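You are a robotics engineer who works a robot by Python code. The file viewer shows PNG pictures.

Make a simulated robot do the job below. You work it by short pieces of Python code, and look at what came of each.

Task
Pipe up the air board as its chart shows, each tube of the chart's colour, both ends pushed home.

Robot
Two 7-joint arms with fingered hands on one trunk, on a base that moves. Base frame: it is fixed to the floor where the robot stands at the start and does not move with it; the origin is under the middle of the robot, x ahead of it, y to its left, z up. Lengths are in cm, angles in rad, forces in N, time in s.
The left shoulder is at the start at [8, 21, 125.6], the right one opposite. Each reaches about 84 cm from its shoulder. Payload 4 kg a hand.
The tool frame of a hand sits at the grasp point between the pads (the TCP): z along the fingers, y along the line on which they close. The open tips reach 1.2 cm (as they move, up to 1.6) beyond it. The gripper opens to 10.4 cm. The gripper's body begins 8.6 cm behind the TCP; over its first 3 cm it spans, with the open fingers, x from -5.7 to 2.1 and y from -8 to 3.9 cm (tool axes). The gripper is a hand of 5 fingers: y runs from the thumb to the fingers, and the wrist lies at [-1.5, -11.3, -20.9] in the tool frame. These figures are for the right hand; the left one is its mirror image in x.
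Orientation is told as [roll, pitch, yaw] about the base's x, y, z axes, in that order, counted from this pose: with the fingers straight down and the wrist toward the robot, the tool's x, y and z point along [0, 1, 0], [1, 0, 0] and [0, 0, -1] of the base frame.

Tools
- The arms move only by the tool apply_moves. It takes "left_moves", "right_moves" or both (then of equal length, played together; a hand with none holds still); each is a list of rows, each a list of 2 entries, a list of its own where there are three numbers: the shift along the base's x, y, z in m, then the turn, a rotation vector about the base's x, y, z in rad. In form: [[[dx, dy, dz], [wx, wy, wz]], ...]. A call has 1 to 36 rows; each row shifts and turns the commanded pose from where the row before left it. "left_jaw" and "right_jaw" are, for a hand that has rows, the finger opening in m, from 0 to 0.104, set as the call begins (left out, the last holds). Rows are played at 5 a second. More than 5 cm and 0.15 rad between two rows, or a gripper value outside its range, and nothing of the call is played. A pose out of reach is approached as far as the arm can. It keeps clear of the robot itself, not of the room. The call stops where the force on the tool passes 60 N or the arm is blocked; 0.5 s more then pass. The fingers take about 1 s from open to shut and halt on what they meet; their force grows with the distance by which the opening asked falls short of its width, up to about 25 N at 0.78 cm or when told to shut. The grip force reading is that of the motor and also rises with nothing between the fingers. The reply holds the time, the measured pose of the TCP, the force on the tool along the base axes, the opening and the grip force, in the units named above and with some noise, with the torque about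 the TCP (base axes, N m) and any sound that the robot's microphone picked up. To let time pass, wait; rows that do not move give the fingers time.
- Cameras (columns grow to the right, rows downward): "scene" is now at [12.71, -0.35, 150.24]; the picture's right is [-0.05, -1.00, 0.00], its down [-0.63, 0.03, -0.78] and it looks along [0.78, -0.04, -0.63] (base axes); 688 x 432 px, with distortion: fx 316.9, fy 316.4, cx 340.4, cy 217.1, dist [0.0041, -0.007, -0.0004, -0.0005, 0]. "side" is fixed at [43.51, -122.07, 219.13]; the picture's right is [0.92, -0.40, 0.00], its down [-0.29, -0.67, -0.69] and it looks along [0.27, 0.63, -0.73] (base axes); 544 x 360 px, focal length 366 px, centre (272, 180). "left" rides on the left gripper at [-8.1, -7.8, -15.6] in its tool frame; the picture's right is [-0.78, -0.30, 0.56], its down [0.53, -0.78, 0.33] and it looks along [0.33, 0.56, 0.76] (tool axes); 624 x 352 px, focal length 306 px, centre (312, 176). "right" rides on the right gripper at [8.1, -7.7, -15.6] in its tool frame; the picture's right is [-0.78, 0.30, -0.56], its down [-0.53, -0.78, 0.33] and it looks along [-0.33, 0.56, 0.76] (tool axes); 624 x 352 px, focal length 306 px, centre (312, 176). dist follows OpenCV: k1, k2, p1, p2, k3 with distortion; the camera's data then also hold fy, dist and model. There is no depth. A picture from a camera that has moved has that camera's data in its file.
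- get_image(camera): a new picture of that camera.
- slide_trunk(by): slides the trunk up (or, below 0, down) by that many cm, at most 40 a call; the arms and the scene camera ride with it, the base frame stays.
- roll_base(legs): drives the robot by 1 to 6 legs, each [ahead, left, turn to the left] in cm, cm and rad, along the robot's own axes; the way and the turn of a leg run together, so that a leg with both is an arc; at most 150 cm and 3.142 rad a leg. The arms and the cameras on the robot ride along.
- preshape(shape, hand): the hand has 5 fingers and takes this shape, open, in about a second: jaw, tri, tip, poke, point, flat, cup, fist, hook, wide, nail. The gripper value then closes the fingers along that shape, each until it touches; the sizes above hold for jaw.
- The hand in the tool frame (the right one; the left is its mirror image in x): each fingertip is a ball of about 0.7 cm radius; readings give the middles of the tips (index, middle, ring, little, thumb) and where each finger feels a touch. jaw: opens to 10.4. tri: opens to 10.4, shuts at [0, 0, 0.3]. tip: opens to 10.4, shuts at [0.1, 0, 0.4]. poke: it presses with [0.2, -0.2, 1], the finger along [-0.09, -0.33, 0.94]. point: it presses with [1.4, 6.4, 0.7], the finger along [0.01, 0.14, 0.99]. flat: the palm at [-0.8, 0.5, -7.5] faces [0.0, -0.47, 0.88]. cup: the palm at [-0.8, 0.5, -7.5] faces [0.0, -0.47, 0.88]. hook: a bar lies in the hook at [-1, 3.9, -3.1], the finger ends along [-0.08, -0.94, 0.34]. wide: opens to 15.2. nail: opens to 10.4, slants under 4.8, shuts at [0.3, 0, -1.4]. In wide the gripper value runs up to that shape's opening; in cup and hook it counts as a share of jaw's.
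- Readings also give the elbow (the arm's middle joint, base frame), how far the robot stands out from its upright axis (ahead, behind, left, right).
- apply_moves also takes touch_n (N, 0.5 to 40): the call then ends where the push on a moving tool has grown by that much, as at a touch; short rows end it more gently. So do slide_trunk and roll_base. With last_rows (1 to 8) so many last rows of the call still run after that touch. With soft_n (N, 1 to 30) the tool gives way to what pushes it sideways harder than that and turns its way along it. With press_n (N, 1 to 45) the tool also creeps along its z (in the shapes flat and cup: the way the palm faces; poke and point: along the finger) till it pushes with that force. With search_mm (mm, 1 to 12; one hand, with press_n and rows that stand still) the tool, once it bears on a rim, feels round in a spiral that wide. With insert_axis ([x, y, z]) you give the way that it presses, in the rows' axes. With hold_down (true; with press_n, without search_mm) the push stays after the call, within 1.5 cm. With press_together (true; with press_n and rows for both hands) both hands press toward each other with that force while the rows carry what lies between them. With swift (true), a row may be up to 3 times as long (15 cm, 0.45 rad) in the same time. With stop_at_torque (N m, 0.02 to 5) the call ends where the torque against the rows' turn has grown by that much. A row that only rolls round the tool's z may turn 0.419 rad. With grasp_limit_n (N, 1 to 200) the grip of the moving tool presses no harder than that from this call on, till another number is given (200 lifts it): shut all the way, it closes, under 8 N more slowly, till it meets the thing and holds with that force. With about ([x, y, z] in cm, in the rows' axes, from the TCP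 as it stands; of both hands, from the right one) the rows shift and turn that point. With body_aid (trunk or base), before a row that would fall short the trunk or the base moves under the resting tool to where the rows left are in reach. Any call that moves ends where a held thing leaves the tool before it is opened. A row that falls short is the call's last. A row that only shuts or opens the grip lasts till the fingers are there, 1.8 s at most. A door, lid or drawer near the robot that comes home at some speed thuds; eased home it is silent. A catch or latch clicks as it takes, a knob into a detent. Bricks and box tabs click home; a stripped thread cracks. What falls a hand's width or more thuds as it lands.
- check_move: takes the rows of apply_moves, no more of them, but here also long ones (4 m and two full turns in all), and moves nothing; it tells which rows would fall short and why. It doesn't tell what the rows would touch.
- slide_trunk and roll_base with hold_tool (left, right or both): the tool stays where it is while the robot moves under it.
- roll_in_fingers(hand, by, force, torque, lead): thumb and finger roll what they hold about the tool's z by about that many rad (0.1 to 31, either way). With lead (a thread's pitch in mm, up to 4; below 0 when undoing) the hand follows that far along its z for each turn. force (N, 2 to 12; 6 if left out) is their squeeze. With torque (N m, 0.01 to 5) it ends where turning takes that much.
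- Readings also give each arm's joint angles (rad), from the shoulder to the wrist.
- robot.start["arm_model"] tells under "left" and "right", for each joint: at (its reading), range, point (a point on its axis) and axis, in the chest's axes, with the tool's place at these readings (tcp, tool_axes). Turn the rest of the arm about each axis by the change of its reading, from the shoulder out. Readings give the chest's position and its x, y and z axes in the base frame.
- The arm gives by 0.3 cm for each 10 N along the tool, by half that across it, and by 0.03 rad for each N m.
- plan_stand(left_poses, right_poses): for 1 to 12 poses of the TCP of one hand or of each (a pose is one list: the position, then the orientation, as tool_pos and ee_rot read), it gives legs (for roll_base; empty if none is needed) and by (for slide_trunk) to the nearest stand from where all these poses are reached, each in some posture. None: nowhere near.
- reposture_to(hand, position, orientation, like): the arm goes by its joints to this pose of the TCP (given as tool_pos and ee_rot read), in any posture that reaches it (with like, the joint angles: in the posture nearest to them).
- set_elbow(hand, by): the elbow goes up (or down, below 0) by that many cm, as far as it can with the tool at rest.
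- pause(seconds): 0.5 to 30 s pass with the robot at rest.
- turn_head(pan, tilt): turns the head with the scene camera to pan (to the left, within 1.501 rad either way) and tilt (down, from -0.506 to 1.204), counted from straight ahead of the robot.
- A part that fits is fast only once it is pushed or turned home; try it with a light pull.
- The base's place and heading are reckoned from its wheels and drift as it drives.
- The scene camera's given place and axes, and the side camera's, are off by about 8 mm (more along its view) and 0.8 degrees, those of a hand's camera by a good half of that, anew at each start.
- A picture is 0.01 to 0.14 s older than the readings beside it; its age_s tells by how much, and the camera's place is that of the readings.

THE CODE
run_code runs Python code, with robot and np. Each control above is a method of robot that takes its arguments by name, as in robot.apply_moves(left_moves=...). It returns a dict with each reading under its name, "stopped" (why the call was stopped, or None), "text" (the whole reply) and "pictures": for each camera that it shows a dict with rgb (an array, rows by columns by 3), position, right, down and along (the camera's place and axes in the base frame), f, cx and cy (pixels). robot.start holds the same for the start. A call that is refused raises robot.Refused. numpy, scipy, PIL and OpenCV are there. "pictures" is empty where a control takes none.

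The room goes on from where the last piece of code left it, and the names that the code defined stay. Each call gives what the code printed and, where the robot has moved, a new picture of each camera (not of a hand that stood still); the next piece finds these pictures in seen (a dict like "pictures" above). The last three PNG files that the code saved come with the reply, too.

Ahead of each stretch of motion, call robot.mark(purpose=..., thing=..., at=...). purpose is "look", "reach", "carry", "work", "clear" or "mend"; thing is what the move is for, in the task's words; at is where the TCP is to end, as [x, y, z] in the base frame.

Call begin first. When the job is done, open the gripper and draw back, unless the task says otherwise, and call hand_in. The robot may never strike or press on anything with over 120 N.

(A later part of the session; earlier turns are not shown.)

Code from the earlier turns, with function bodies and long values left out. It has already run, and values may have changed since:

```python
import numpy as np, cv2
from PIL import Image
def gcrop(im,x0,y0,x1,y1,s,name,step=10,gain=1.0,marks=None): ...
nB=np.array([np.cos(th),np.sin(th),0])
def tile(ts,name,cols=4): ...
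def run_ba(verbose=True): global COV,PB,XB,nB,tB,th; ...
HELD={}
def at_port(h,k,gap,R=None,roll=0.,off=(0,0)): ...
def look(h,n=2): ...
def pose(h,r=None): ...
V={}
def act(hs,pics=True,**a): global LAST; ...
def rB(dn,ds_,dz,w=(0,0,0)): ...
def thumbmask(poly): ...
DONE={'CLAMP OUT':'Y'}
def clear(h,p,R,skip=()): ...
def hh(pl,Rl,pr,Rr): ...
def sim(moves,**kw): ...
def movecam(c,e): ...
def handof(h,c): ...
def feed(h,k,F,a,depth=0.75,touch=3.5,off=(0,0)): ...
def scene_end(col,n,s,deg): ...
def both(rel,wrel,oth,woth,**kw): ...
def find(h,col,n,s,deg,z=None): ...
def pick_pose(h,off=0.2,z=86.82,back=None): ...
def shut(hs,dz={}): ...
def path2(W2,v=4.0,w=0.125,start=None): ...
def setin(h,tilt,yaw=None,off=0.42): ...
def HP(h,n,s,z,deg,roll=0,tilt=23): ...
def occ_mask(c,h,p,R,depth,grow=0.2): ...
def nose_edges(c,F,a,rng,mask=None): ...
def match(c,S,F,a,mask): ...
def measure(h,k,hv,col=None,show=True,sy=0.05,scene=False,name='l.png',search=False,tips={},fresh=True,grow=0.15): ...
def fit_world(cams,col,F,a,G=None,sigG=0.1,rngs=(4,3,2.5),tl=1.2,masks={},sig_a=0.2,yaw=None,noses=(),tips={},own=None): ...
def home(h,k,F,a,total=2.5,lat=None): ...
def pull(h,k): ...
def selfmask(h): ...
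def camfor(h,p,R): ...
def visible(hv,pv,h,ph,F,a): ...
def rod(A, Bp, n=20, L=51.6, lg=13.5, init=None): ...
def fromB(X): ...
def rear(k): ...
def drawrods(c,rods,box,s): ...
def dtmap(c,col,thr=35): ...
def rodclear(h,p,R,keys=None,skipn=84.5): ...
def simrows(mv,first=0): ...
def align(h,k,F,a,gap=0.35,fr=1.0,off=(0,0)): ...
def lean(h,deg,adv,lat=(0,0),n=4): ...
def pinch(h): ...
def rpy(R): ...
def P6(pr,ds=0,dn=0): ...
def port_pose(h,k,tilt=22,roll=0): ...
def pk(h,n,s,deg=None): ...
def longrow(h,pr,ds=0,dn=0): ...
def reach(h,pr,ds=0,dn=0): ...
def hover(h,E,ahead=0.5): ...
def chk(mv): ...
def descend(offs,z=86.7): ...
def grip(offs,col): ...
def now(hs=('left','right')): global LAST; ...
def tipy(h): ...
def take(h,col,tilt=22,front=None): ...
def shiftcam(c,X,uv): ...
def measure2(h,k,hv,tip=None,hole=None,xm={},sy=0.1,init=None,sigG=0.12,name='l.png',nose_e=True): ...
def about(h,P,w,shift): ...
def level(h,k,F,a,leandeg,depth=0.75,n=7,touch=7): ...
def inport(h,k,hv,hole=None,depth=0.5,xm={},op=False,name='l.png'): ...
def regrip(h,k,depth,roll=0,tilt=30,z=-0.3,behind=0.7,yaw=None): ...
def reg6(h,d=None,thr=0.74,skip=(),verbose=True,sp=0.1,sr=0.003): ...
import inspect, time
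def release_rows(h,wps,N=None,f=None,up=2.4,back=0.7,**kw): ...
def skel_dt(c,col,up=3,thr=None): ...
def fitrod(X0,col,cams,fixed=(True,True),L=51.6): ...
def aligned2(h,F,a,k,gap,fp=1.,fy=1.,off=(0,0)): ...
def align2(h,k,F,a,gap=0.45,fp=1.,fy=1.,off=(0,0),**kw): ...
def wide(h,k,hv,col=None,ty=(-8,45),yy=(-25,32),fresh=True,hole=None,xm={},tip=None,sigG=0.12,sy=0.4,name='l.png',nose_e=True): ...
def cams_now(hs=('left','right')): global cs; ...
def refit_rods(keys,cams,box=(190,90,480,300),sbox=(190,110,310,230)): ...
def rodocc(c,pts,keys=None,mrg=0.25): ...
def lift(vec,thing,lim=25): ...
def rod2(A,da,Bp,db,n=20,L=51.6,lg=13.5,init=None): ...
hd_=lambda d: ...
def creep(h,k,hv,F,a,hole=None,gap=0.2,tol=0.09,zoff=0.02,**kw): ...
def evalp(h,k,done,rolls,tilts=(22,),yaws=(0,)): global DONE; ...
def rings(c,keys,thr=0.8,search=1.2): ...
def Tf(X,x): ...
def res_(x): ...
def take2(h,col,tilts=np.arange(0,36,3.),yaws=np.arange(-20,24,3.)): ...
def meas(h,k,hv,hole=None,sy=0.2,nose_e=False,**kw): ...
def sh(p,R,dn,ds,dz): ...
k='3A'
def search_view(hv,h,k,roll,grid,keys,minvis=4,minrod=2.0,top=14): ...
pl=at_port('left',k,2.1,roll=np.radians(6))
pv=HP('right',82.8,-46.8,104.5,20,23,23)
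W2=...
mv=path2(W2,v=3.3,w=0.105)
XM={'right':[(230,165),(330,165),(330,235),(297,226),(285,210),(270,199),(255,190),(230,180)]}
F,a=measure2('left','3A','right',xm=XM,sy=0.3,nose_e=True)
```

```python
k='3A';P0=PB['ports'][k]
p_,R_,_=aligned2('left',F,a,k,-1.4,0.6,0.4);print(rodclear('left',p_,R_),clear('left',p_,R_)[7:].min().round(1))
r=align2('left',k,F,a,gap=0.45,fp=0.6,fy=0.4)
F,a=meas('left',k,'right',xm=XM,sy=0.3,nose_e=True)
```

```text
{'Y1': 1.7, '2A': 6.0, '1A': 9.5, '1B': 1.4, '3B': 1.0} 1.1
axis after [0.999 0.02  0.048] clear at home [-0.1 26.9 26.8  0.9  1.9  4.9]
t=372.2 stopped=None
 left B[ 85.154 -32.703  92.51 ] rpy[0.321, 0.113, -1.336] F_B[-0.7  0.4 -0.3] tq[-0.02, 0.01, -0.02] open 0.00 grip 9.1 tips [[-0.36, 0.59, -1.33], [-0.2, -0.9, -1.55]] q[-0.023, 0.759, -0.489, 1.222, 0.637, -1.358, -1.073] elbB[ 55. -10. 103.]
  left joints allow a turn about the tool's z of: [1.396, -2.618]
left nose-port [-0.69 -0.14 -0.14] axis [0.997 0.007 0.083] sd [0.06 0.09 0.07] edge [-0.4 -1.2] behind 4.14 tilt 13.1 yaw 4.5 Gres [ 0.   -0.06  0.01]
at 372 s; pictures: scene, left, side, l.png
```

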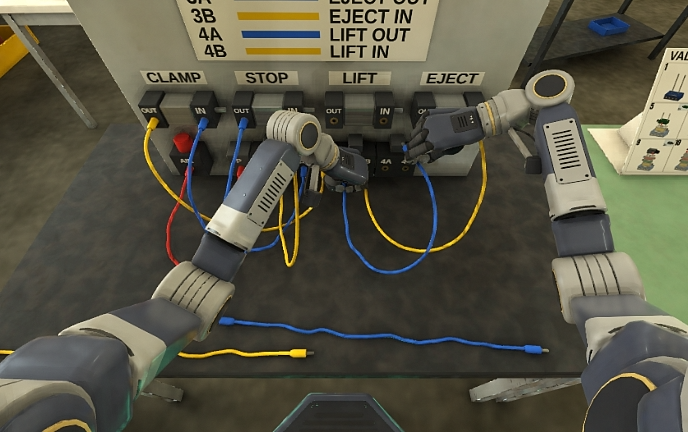

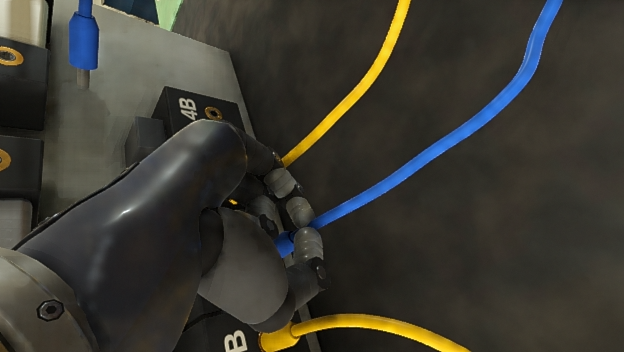

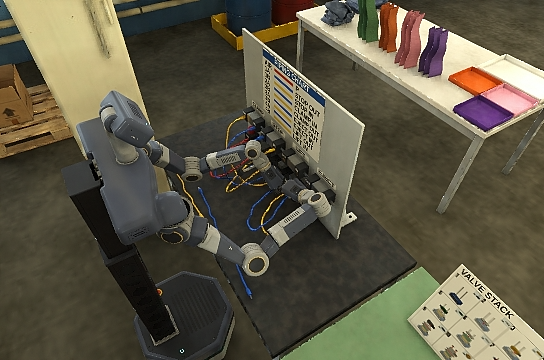

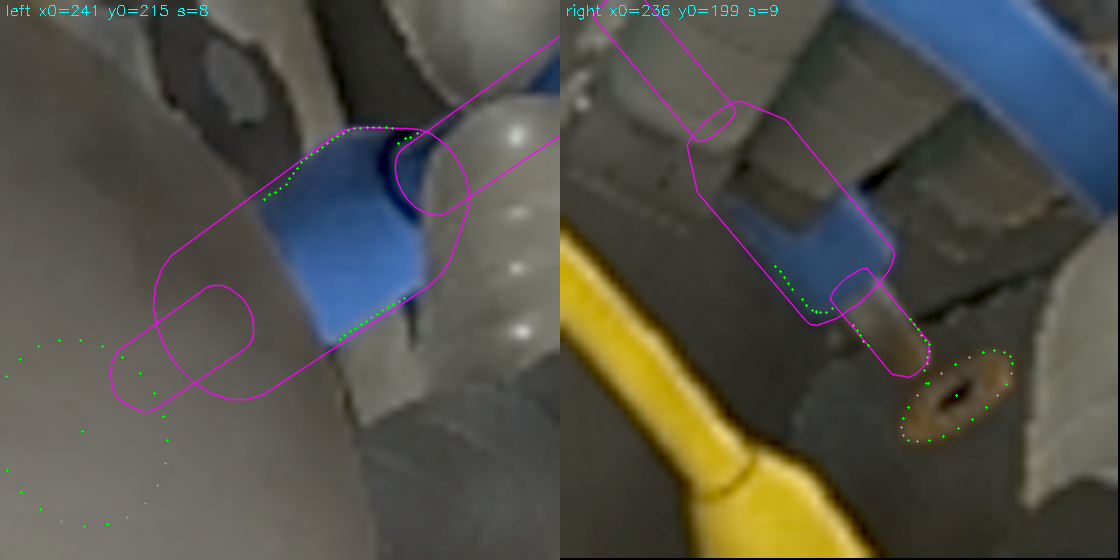

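```python
F,a=creep('left',k,'right',F,a,gap=0.3,xm=XM,sy=0.3,nose_e=True)
```

```text
t=372.9 stopped=None
 left B[ 85.705 -32.659  92.82 ] rpy[0.321, 0.113, -1.336] F_B[-0.4 -0.  -0.7] tq[0.0, 0.02, -0.01] open 0.00 grip 8.5 tips [[-0.36, 0.59, -1.33], [-0.2, -0.9, -1.55]] q[-0.021, 0.771, -0.485, 1.208, 0.644, -1.36, -1.08] elbB[ 55. -10. 103.]
  left joints allow a turn about the tool's z of: [1.396, -2.618]
left nose-port [-0.26  0.11 -0.  ] axis [0.998 0.02  0.06 ] sd [0.07 0.1  0.07] edge [-0.3 -0.8] behind 4.24 tilt 14.5 yaw 4.0 Gres [ 0.   -0.11  0.03]
t=374.7 stopped=stopped in row 5 (left hand): the force on the tool changed by as much as was asked; the commanded pose now lies on the row's line, as far along as the tool got
 left B[ 86.422 -32.658  92.71 ] rpy[0.324, 0.112, -1.336] F_B[-1.5  0.9 -1.1] tq[0.03, -0.03, -0.01] open 0.00 grip 14.5 tips [[-0.36, 0.59, -1.33], [-0.25, -0.86, -1.49]] q[-0.03, 0.796, -0.48, 1.162, 0.651, -1.342, -1.094] elbB[ 56. -10. 103.]
  left joints allow a turn about the tool's z of: [1.222, -2.443]
  stopped in row 5 (left hand): the force on the tool changed by as much as was asked; the commanded pose now lies on the row's line, as far along as the tool got
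left nose-port [ 0.45  0.06 -0.05] axis [0.998 0.036 0.049] sd [0.08 0.1  0.08] edge [-0.2 -0.5] behind 4.15 tilt 15.2 yaw 3.2 Gres [-0.03 -0.09  0.12]
fed
at 375 s; pictures: scene, left, side, l.png
```

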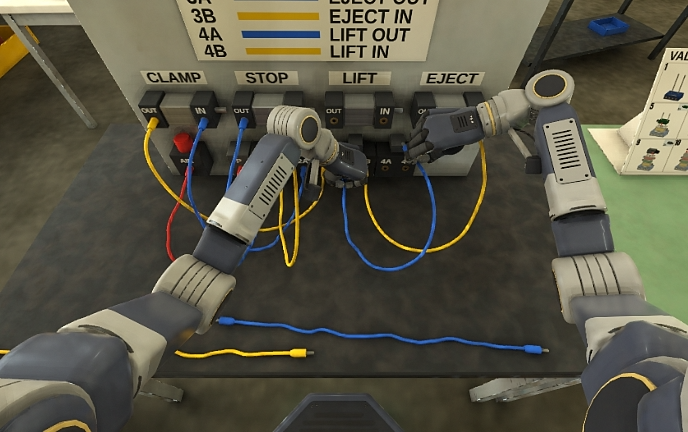

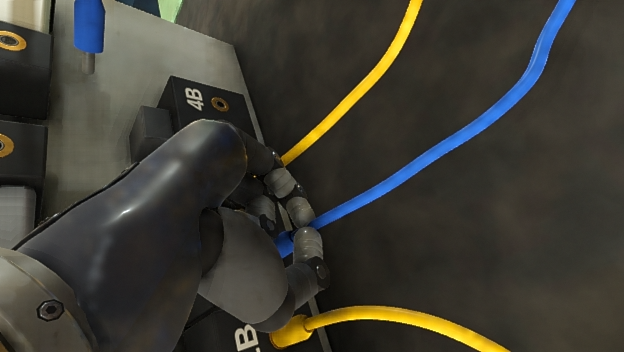

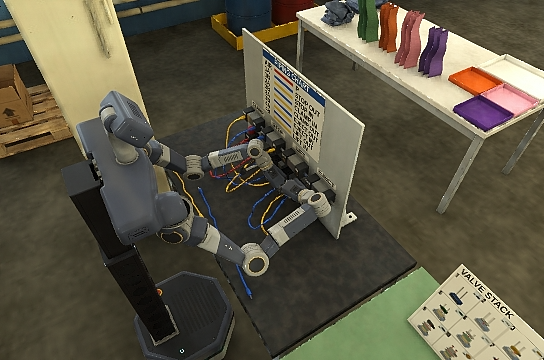

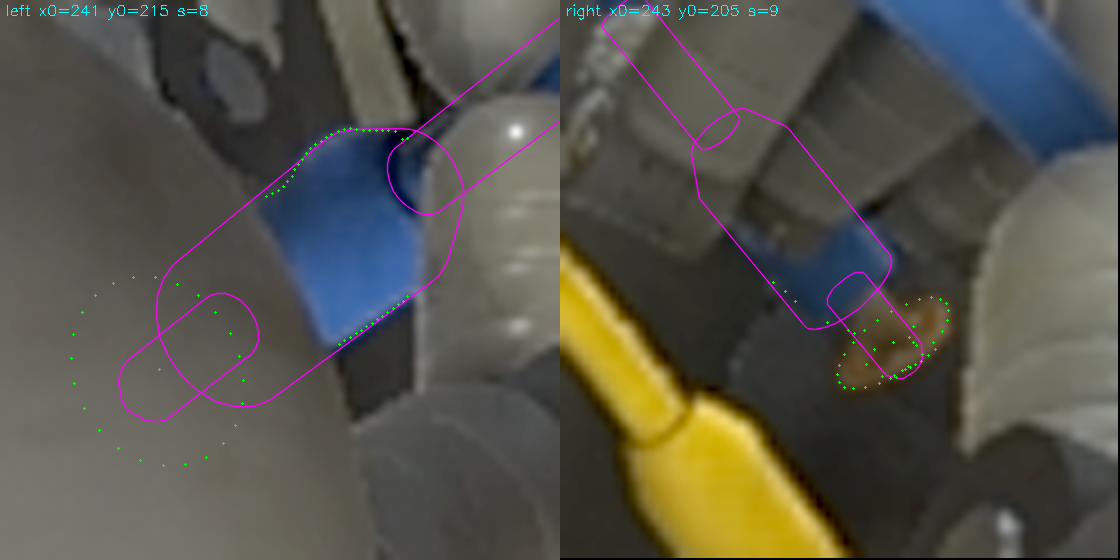

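```python
ok=home('left',k,F,a,lat=(0.06,0.27),total=2.4);print(ok)
if ok: r=pull('left',k)
F,a,M=inport('left',k,'right',depth=1.35 if ok else 0.8,xm=XM)
```

```text
t=377.3 stopped=None
 left B[ 88.155 -32.831  93.01 ] rpy[0.324, 0.111, -1.344] F_B[-22.7   2.1   2.7] tq[-0.05, -0.46, -0.03] open 0.03 grip 25.1 tips [[-0.38, 0.48, -1.43], [-0.25, -0.82, -1.58]] q[-0.051, 0.86, -0.468, 1.051, 0.681, -1.312, -1.136] elbB[ 57. -11. 105.]
  left_mean force: [-22.17, -2.17, 2.75]
  left_touch: [None, None, None, [3.8, 0.5, -4.41], None]
  right_mean force: [0.45, -0.43, -0.18]
  left joints allow a turn about the tool's z of: [0.873, -2.269]
  heard: snap
True
t=378.8 stopped=None
 left B[ 87.135 -32.617  93.2  ] rpy[0.327, 0.111, -1.329] F_B[10.4 -0.7  0.4] tq[-0.01, 0.07, 0.03] open 0.01 grip 25.3 tips [[-0.37, 0.62, -1.21], [-0.17, -0.82, -1.28]] q[-0.031, 0.806, -0.475, 1.159, 0.651, -1.344, -1.094] elbB[ 56. -10. 104.]
  left_mean force: [8.69, 0.33, -0.1]
  right_mean force: [0.1, -0.15, -0.2]
  left joints allow a turn about the tool's z of: [1.222, -2.443]
left depth 1.34 axis [ 0.998 -0.006  0.056] rear [-2.77  0.04 -0.08] tips mid [-4.46  0.13  0.2 ] edge [-0.2 -0.2]
at 379 s; pictures: scene, left, side, l.png
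```

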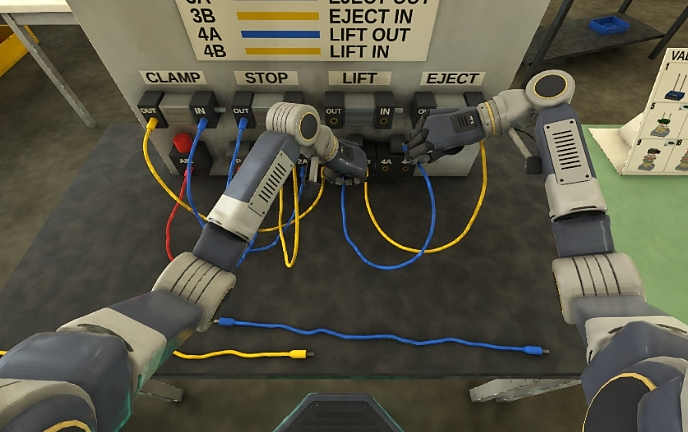

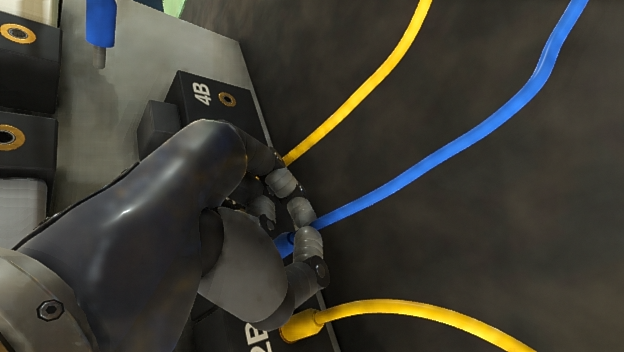

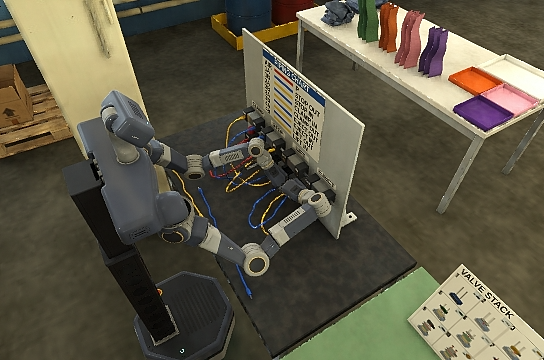

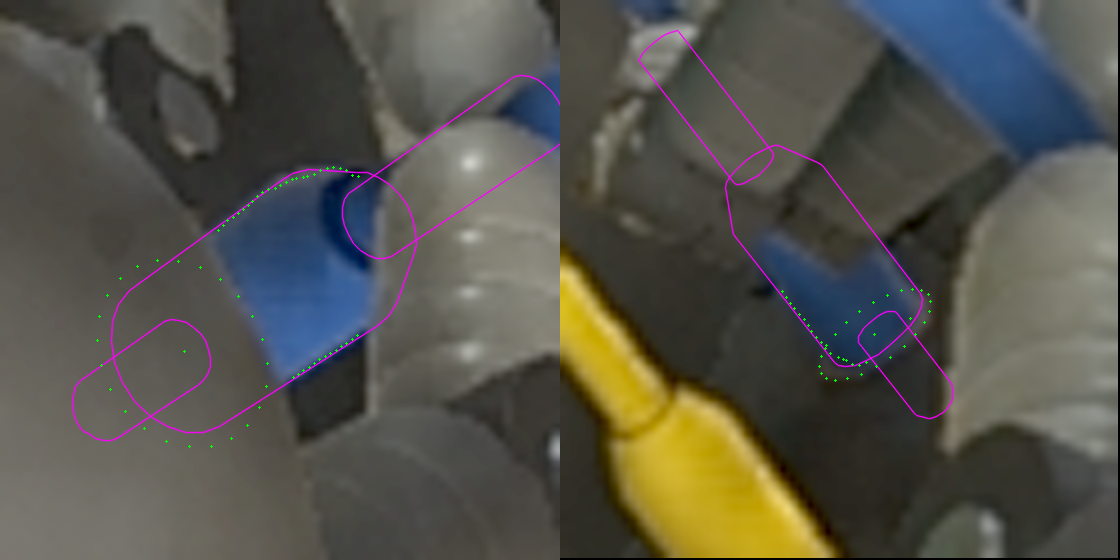

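```python
DONE['3A']='B'
V['right']=look('right',3);tile([take2('right','B')],'l.png')
k='EJECT OUT';P0=PB['ports'][k];Fq=P0-nB*1.9
for ro in(0,-8): ph=at_port('right',k,-1.4,roll=np.radians(ro));print(clear('right',*ph).round(1)[:7],clear('right',*ph)[7:].min().round(1),rodclear('right',*ph,keys=['3B']),reach('right',ph))
o=search_view('left','right',k,0,((81,83),(-33,-31.5,-30),(102,104,106,108),(0,8),(-12,-4,4)),['1B','3B','Y1'],minvis=4,minrod=2.5,top=12)
```

```text
right start 27.0 -5.0 4.3 in hand: tilt,yaw [26.6 -1.3] y,off,front,edge [-0.23  0.46  4.39 -0.3 ]
[ 9.7 46.3 47.1  8.5  1.9  6.1 21.1] 6.3 {'3B': 5.8} every row is in reach
[ 9.6 45.9 46.7  8.4  1.7  6.1 20.9] 6.6 {'3B': 6.4} every row is in reach
48
(5, 8.2, (83, -33, 102, 0, 4), [154.0, 123.0], 'dist 30 elev 13 az 40', 4.3, 7.1)
(5, 8.0, (83, -33, 102, 8, -4), [186.0, 98.0], 'dist 30 elev 10 az 42', 3.6, 7.7)
(5, 9.0, (83, -33, 104, 8, -4), [208.0, 104.0], 'dist 30 elev 15 az 42', 4.1, 7.6)
(5, 8.6, (83, -31.5, 102, 8, 4), [157.0, 84.0], 'dist 30 elev 13 az 42', 3.0, 8.3)
(5, 8.8, (81, -33, 102, 0, 4), [150.0, 139.0], 'dist 31 elev 13 az 43', 4.0, 7.4)
(5, 6.7, (83, -33, 102, 8, -12), [211.0, 101.0], 'dist 31 elev 7 az 41', 2.6, 8.6)
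(5, 8.0, (83, -33, 104, 8, -12), [232.0, 108.0], 'dist 31 elev 11 az 41', 3.5, 7.8)
(5, 9.0, (83, -33, 106, 8, -4), [229.0, 109.0], 'dist 31 elev 20 az 42', 5.0, 7.1)
(5, 9.0, (83, -33, 108, 8, -4), [248.0, 115.0], 'dist 31 elev 24 az 42', 6.1, 7.0)
(5, 7.5, (83, -31.5, 102, 0, 4), [153.0, 111.0], 'dist 31 elev 12 az 38', 2.8, 8.5)
(5, 9.0, (83, -31.5, 104, 0, 4), [176.0, 115.0], 'dist 31 elev 16 az 38', 3.3, 8.5)
(5, 8.7, (83, -31.5, 104, 8, -4), [208.0, 93.0], 'dist 31 elev 14 az 40', 2.7, 9.0)
at 379 s; pictures: scene, side, l.png
```

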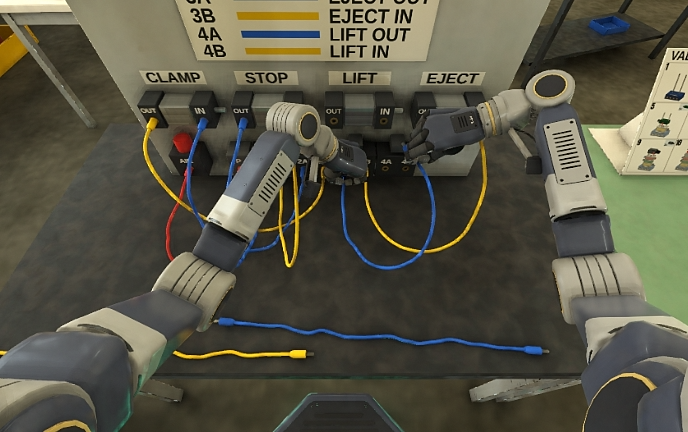

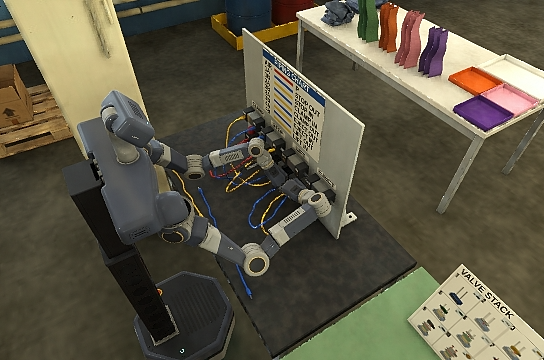

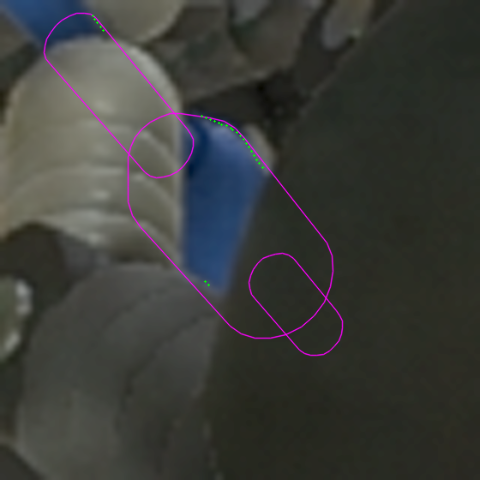

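```python
setin('right',24,yaw=-3,off=0.42)
pr=at_port('right',k,2.0,roll=np.radians(2));pv=HP('left',82.8,-32.4,104.5,5,1,23)
mv=both('left',[pv],'right',[pr],v=2.4,w=0.075)
simrows(mv,first=3);t=chk(mv)
if 'every row' in t:
    robot.mark(purpose='carry',thing='blue tube to EJECT OUT',at=pr[0].round(1).tolist())
    r=act(['left','right'],**mv,left_jaw=0.013)
    F,a=wide('right',k,'left',ty=(8,36),yy=(-16,14),sy=0.25)
    reg6('right',skip=(k,));reg6('left')
```

```text
left board -0.2 table 7.4 plugs 0.3 rods {'Y1': (4.9, 3), '2A': (7.9, 3), '1A': (11.8, 3), '1B': (4.1, 6), '3B': (3.7, 3)} step 2.3 0.035
right board 4.2 table 17.9 plugs 5.6 rods {'Y1': (21.5, 3), '2A': (25.4, 3), '1A': (31.2, 3), '1B': (20.5, 3), '3B': (4.5, 3)} step 0.6 0.072
hands 7.4; 8 rows: every row is in reach
t=380.8 stopped=None
 left B[ 83.578 -32.633 103.35 ] rpy[0.397, 0.017, -1.341] F_B[-0.3 -1.1 -0.1] tq[0.0, 0.04, 0.01] open 1.41 grip 0.0 tips [[-0.28, 1.4, -1.29], [-0.44, -1.42, -1.53]] q[0.003, 0.827, -0.433, 1.471, 0.689, -1.536, -0.981] elbB[ 56. -10. 104.]
 right B[ 83.832 -48.462 106.81 ] rpy[-0.418, -0.033, 1.763] F_B[-0.5 -0.3 -0.2] tq[-0.01, -0.01, -0.01] open 0.00 grip 8.8 tips [[0.58, 0.61, -1.18], [0.44, -1.01, -1.48]] q[0.663, 1.014, -0.754, 1.45, 1.332, -1.574, -1.302] elbB[ 54. -69. 109.]
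  left joints allow a turn about the tool's z of: [2.443, -4.189]
  right joints allow a turn about the tool's z of: [5.061, -2.269]
search [[5.2, 26.0, -1.0, 4.2], [5.2, 29.0, -7.0, 4.5], [5.2, 26.0, -4.0, 4.5]]
right nose-port [-1.96  0.26 -0.21] axis [ 0.996  0.075 -0.047] sd [0.05 0.11 0.04] edge [-0.3 -0.8] behind 4.32 tilt 26.8 yaw 1.3 Gres [ 0.    0.17 -0.  ]
right reg 2 rings 9 plugs dB [ 0.02 -0.01 -0.01] mrad [ 2.7  0.3 -3.2]
left reg 4 rings 0 plugs dB [-0.09  0.04  0.  ] mrad [2.2 0.1 0.7]
at 381 s; pictures: scene, right, left, side, l.png
```

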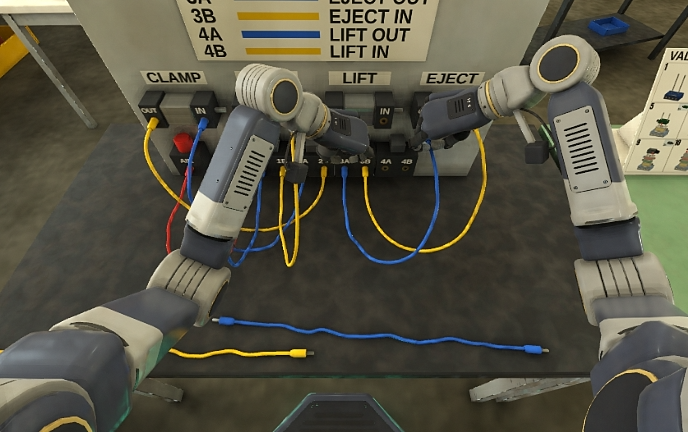

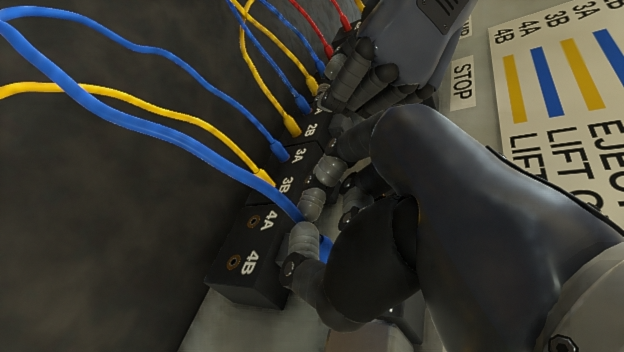

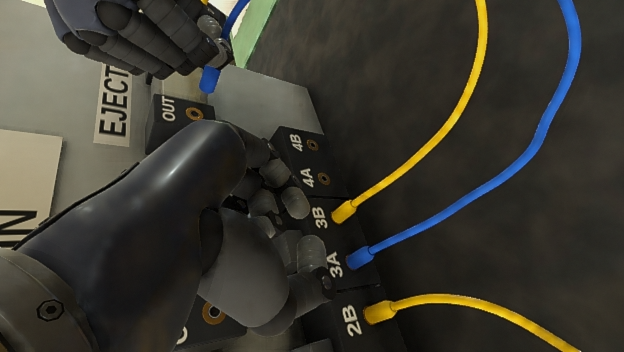

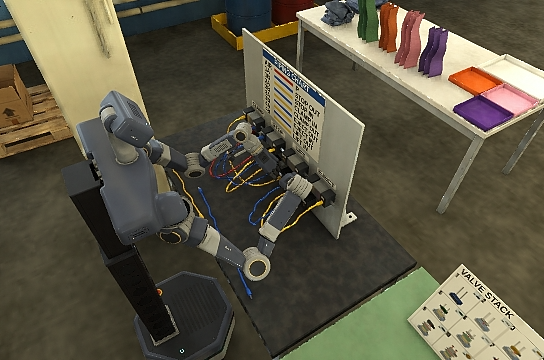

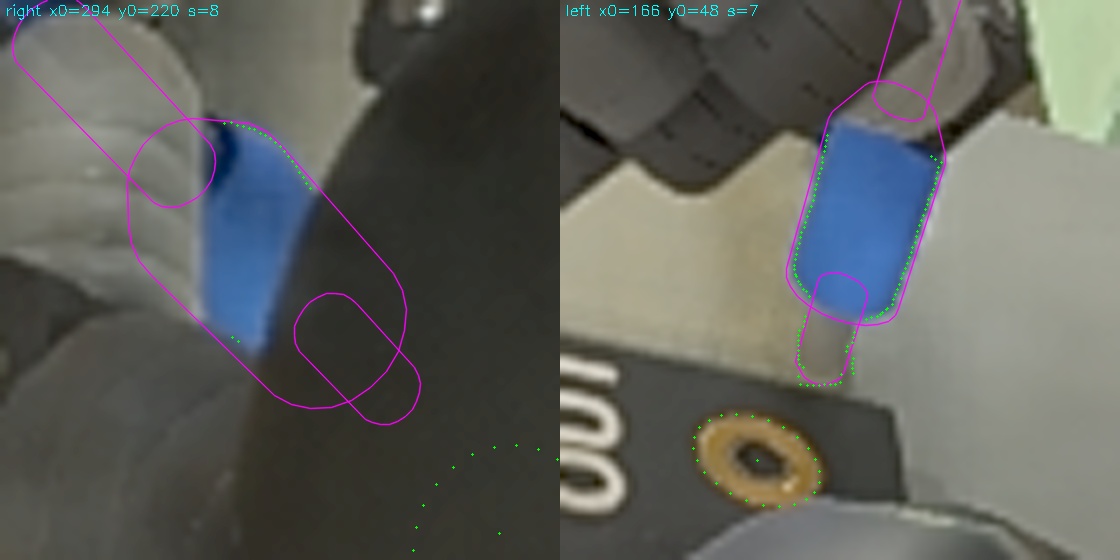

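```python
XR={'right':[(312,257),(334,259),(334,275),(312,275)]}
F,a=measure2('right',k,'left',xm=XR,sy=0.15,sigG=0.08)
r=align2('right',k,F,a,gap=0.5,fp=0.6,fy=0.5)
F,a=meas('right',k,'left',xm=XR,sy=0.15,sigG=0.08,nose_e=True)
Image.fromarray(gcrop(V['right']['rgb'],280,190,360,280,8,None,gain=1.8)).save('a.png')
```

```text
right nose-port [-1.91  0.11 -0.25] axis [ 0.998  0.027 -0.057] sd [0.05 0.1  0.04] edge [-0.2 -0.8] behind 4.37 tilt 27.2 yaw -1.5 Gres [0.01 0.06 0.01]
axis after [ 1.     0.014 -0.023] clear at home [ 9.8 46.4 47.2  8.6  2.   6.2]
t=381.9 stopped=None
 right B[ 85.127 -48.371 106.97 ] rpy[-0.452, -0.031, 1.752] F_B[1.5 0.3 0.4] tq[0.04, 0.0, 0.01] open 0.00 grip 8.9 tips [[0.58, 0.61, -1.18], [0.44, -1.01, -1.48]] q[0.651, 1.018, -0.749, 1.429, 1.312, -1.539, -1.325] elbB[ 54. -68. 108.]
  right joints allow a turn about the tool's z of: [5.061, -2.269]
right nose-port [-0.66 -0.01 -0.  ] axis [ 1.     0.009 -0.015] sd [0.05 0.08 0.03] edge [-0.2 -0.8] behind 4.44 tilt 27.0 yaw -1.9 Gres [-0.02  0.02 -0.04]
at 382 s; pictures: scene, right, side, l.png, a.png
```

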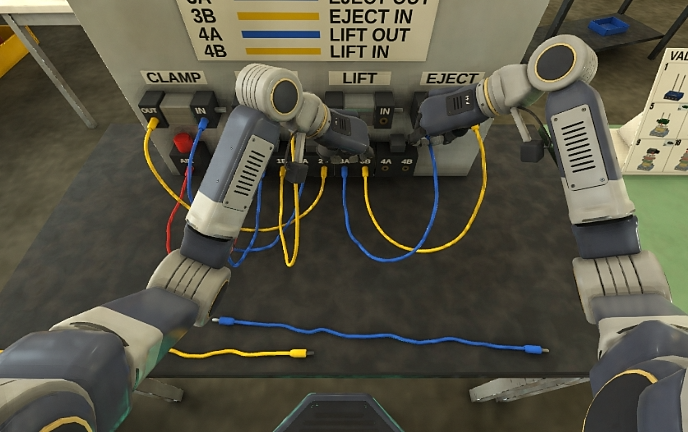

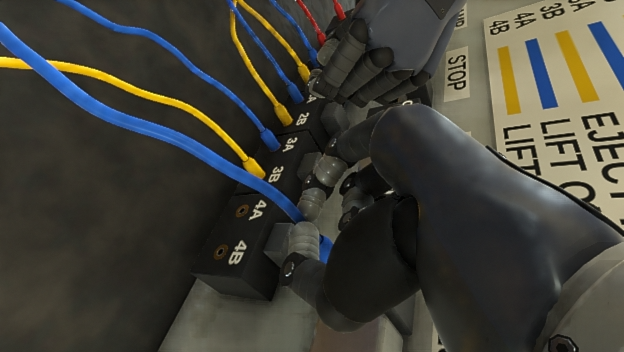

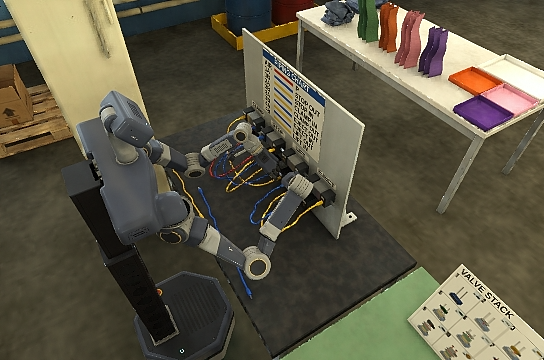

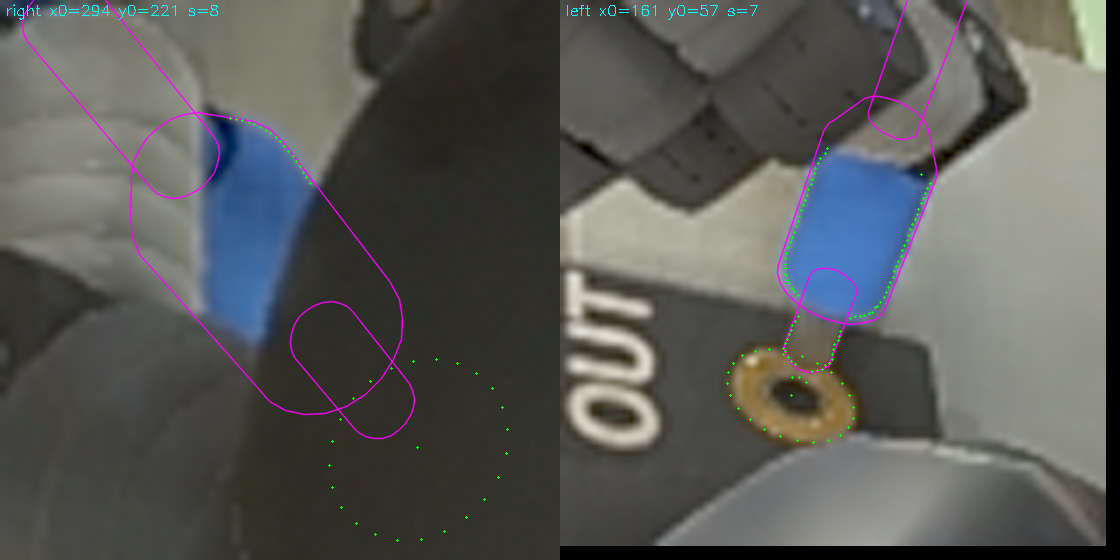

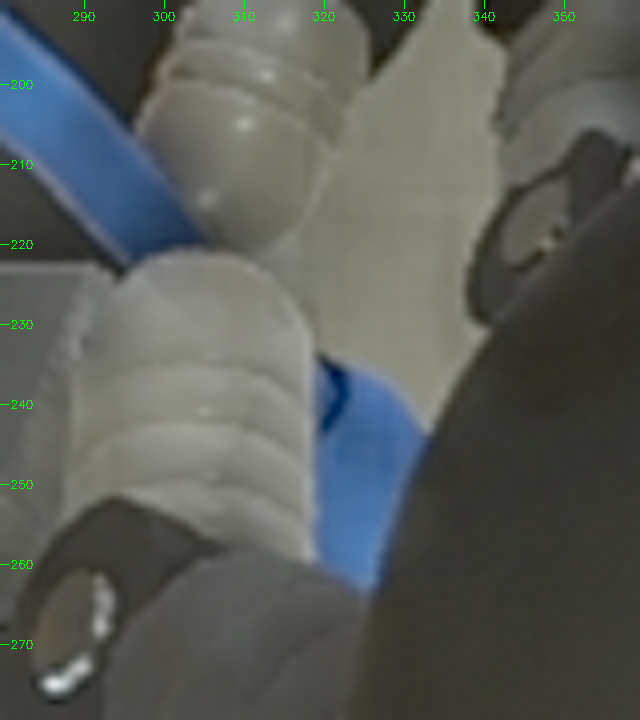

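```python
r=feed('right',k,F,a,depth=0.8,off=(0,0.01))
F,a=meas('right',k,'left',xm=XR,sy=0.15,sigG=0.08)
```

```text
t=383.6 stopped=stopped in row 6 (right hand): the force on the tool changed by as much as was asked; the commanded pose now lies on the row's line, as far along as the tool got
 right B[ 85.835 -48.44  106.97 ] rpy[-0.452, -0.031, 1.752] F_B[-4.1 -0.7 -0.2] tq[-0.04, -0.05, 0.02] open 0.00 grip 14.7 tips [[0.47, 0.58, -1.33], [0.26, -1.11, -1.52]] q[0.635, 1.031, -0.744, 1.395, 1.312, -1.532, -1.339] elbB[ 55. -69. 109.]
  right joints allow a turn about the tool's z of: [5.061, -2.094]
  stopped in row 6 (right hand): the force on the tool changed by as much as was asked; the commanded pose now lies on the row's line, as far along as the tool got
right nose-port [-0.03 -0.22 -0.07] axis [ 0.995 -0.041 -0.087] sd [0.04 0.09 0.05] edge [-0.2 -0.6] behind 4.33 tilt 30.9 yaw -4.8 Gres [ 0.14 -0.01  0.23]
at 384 s; pictures: scene, right, side, l.png
```

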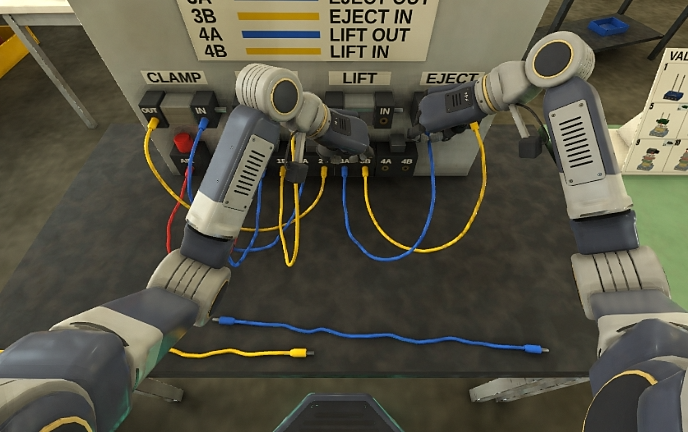

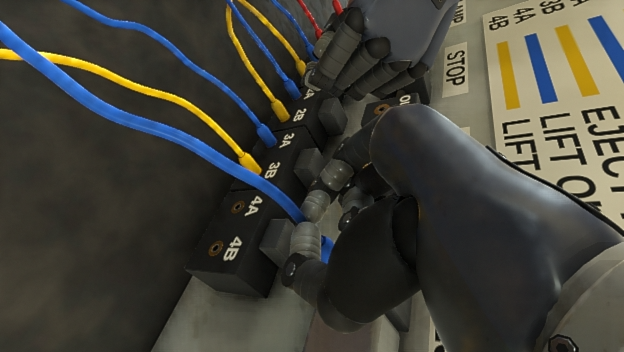

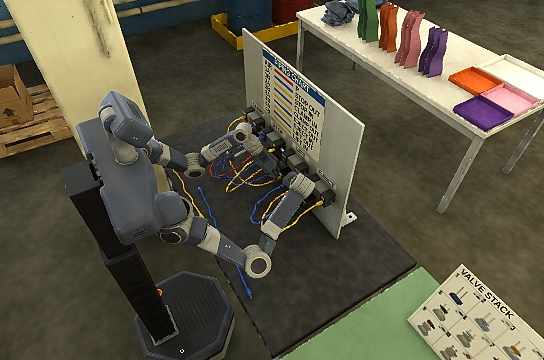

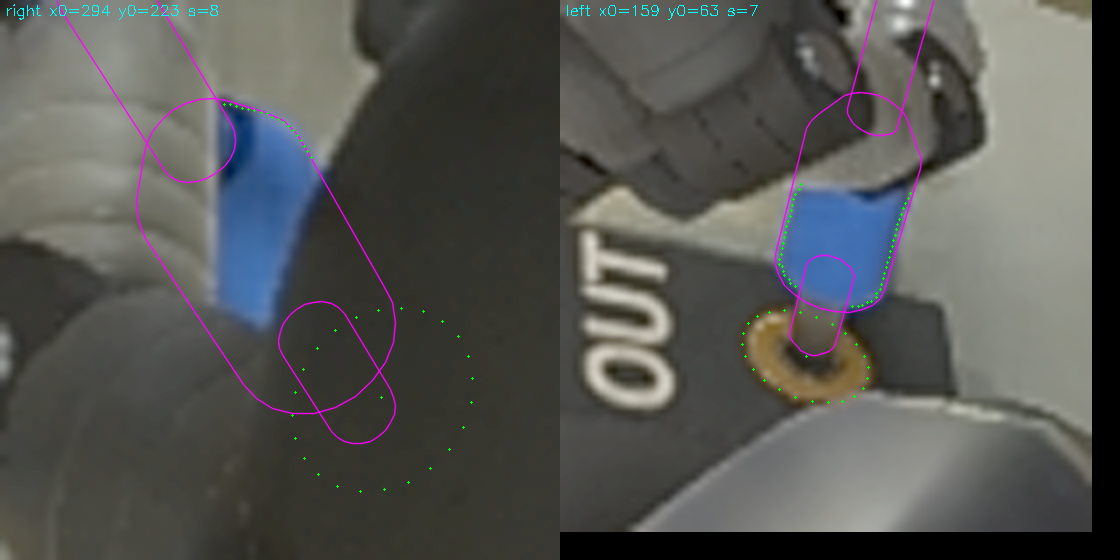

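```python
robot.mark(purpose='work',thing='blue tube into EJECT OUT',at=(pose('right')[0]+nB*1.4).round(1).tolist())
r=act(['right'],right_moves=[rB(-0.5,0.08,0.02),rB(0.05,0.1,0.04)])
F,a=meas('right',k,'left',xm=XR,sy=0.15,sigG=0.1,nose_e=True)
```

```text
t=384.4 stopped=None
 right B[ 85.476 -48.258 107.03 ] rpy[-0.453, -0.033, 1.75] F_B[ 0.4 -0.5  0.1] tq[0.02, -0.06, 0.0] open 0.00 grip 8.1 tips [[0.47, 0.58, -1.33], [0.32, -0.98, -1.41]] q[0.639, 1.025, -0.744, 1.412, 1.311, -1.536, -1.328] elbB[ 55. -69. 109.]
  right joints allow a turn about the tool's z of: [5.061, -2.094]
right nose-port [-0.2  -0.25  0.61] axis [ 0.996 -0.064  0.064] sd [0.04 0.08 0.04] edge [-0.2 -0.7] behind 4.52 tilt 22.2 yaw -5.8 Gres [-0.02 -0.01 -0.05]
at 385 s; pictures: scene, side, l.png
```

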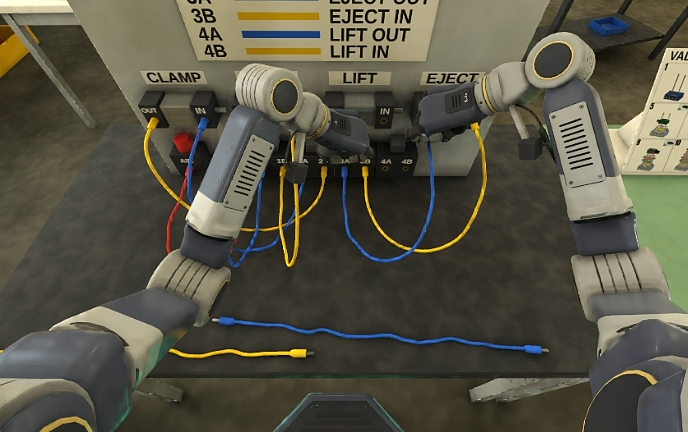

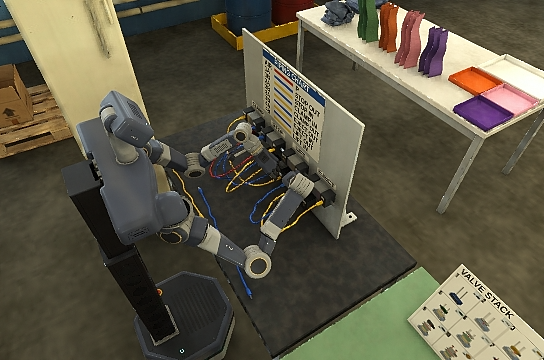

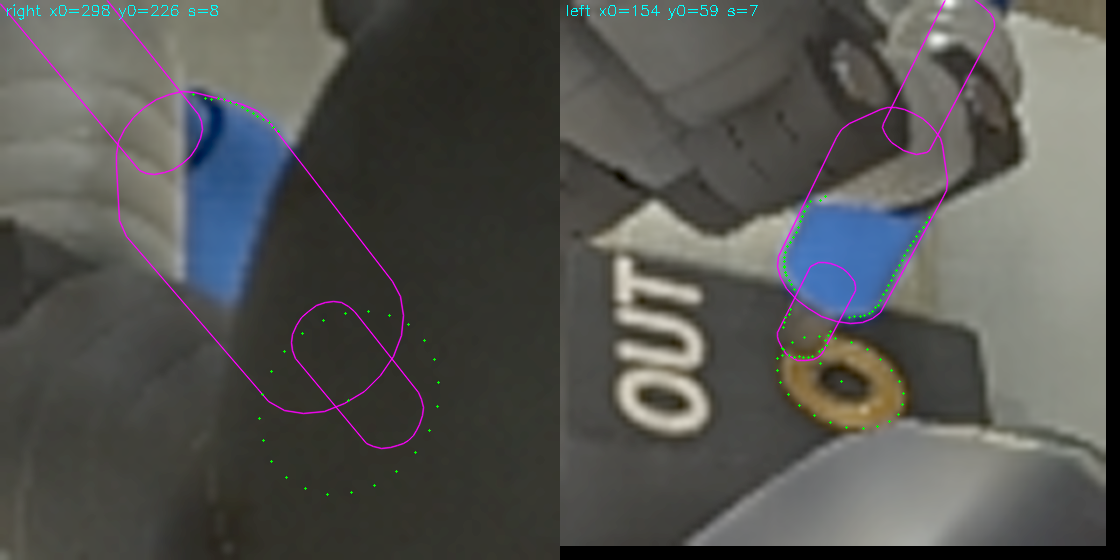

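```python
r=act(['right'],right_moves=[rB(-0.12,0.12,-0.28),rB(0.04,0.12,-0.25)],grasp_limit_n=25)
F,a=meas('right',k,'left',xm=XR,sy=0.15,sigG=0.1,nose_e=True)
```

```text
t=385.2 stopped=None
 right B[ 85.463 -47.994 106.51 ] rpy[-0.455, -0.033, 1.752] F_B[-0.6  0.3 -0.4] tq[-0.01, -0.05, -0.02] open 0.00 grip 11.1 tips [[0.59, 0.66, -1.37], [0.4, -1.09, -1.41]] q[0.639, 1.012, -0.749, 1.415, 1.302, -1.527, -1.332] elbB[ 55. -68. 108.]
  right joints allow a turn about the tool's z of: [5.061, -2.094]
right nose-port [-0.33  0.18 -0.36] axis [ 0.999 -0.033  0.007] sd [0.05 0.09 0.04] edge [-0.2 -0.8] behind 4.39 tilt 25.5 yaw -4.0 Gres [-0.05 -0.02 -0.11]
at 385 s; pictures: scene, right, side, l.png
```

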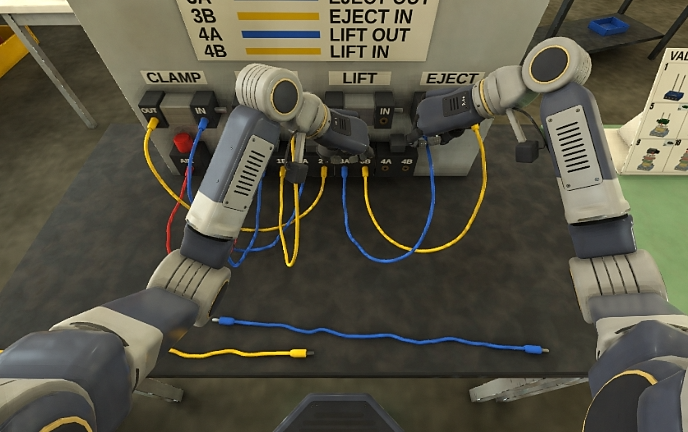

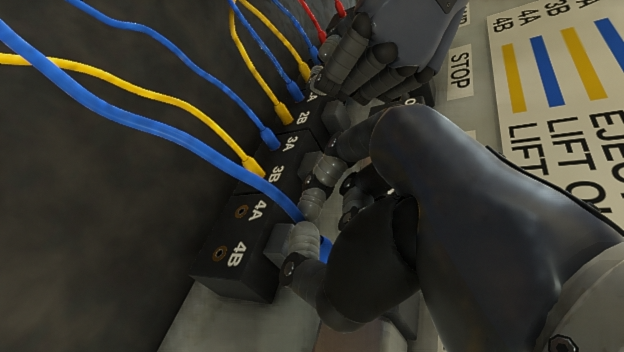

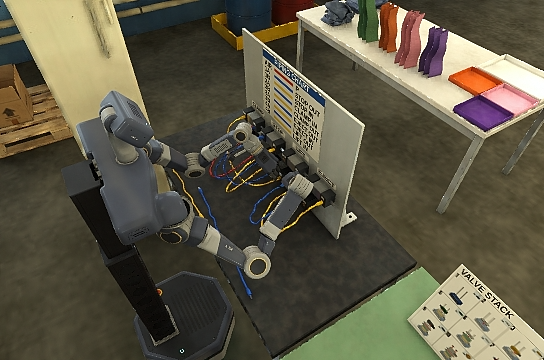

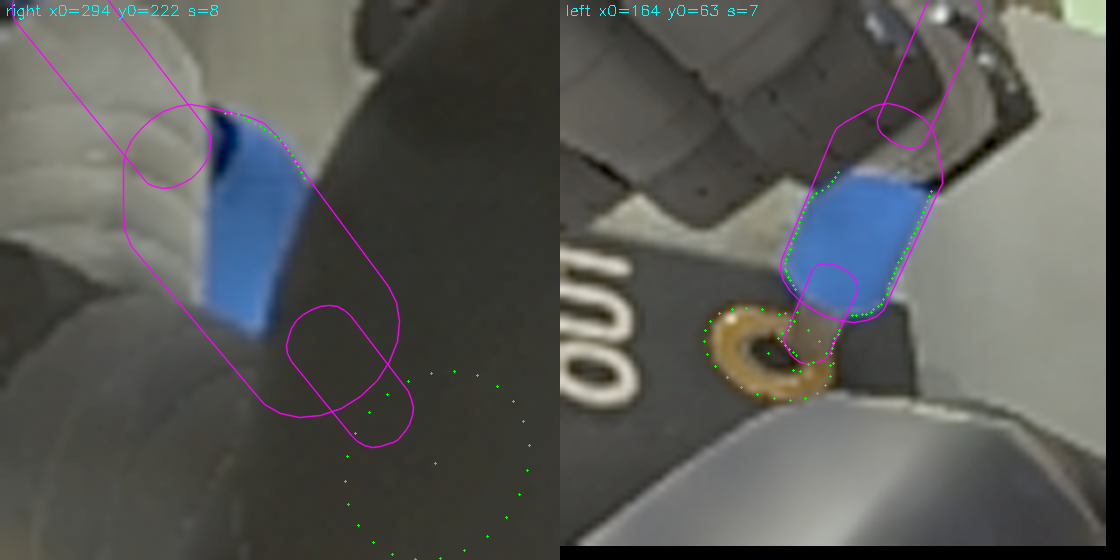

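```python
r=act(['right'],right_moves=[rB(0.04,-0.07,0.25),rB(0.06,0,0.1)])
F,a=meas('right',k,'left',xm=XR,sy=0.15,sigG=0.1,nose_e=True)
```

```text
t=386.1 stopped=None
 right B[ 85.499 -48.1   106.93 ] rpy[-0.454, -0.031, 1.753] F_B[-0.  -0.9  0.1] tq[-0.01, 0.03, -0.01] open 0.00 grip 10.9 tips [[0.59, 0.66, -1.37], [0.4, -1.09, -1.41]] q[0.634, 1.023, -0.744, 1.408, 1.306, -1.532, -1.33] elbB[ 54. -69. 109.]
  right joints allow a turn about the tool's z of: [5.061, -2.094]
right nose-port [-0.21  0.07 -0.03] axis [ 0.999 -0.047 -0.012] sd [0.05 0.1  0.04] edge [-0.2 -0.8] behind 4.37 tilt 26.6 yaw -5.0 Gres [-0.02 -0.05 -0.05]
at 386 s; pictures: scene, right, side, l.png
```

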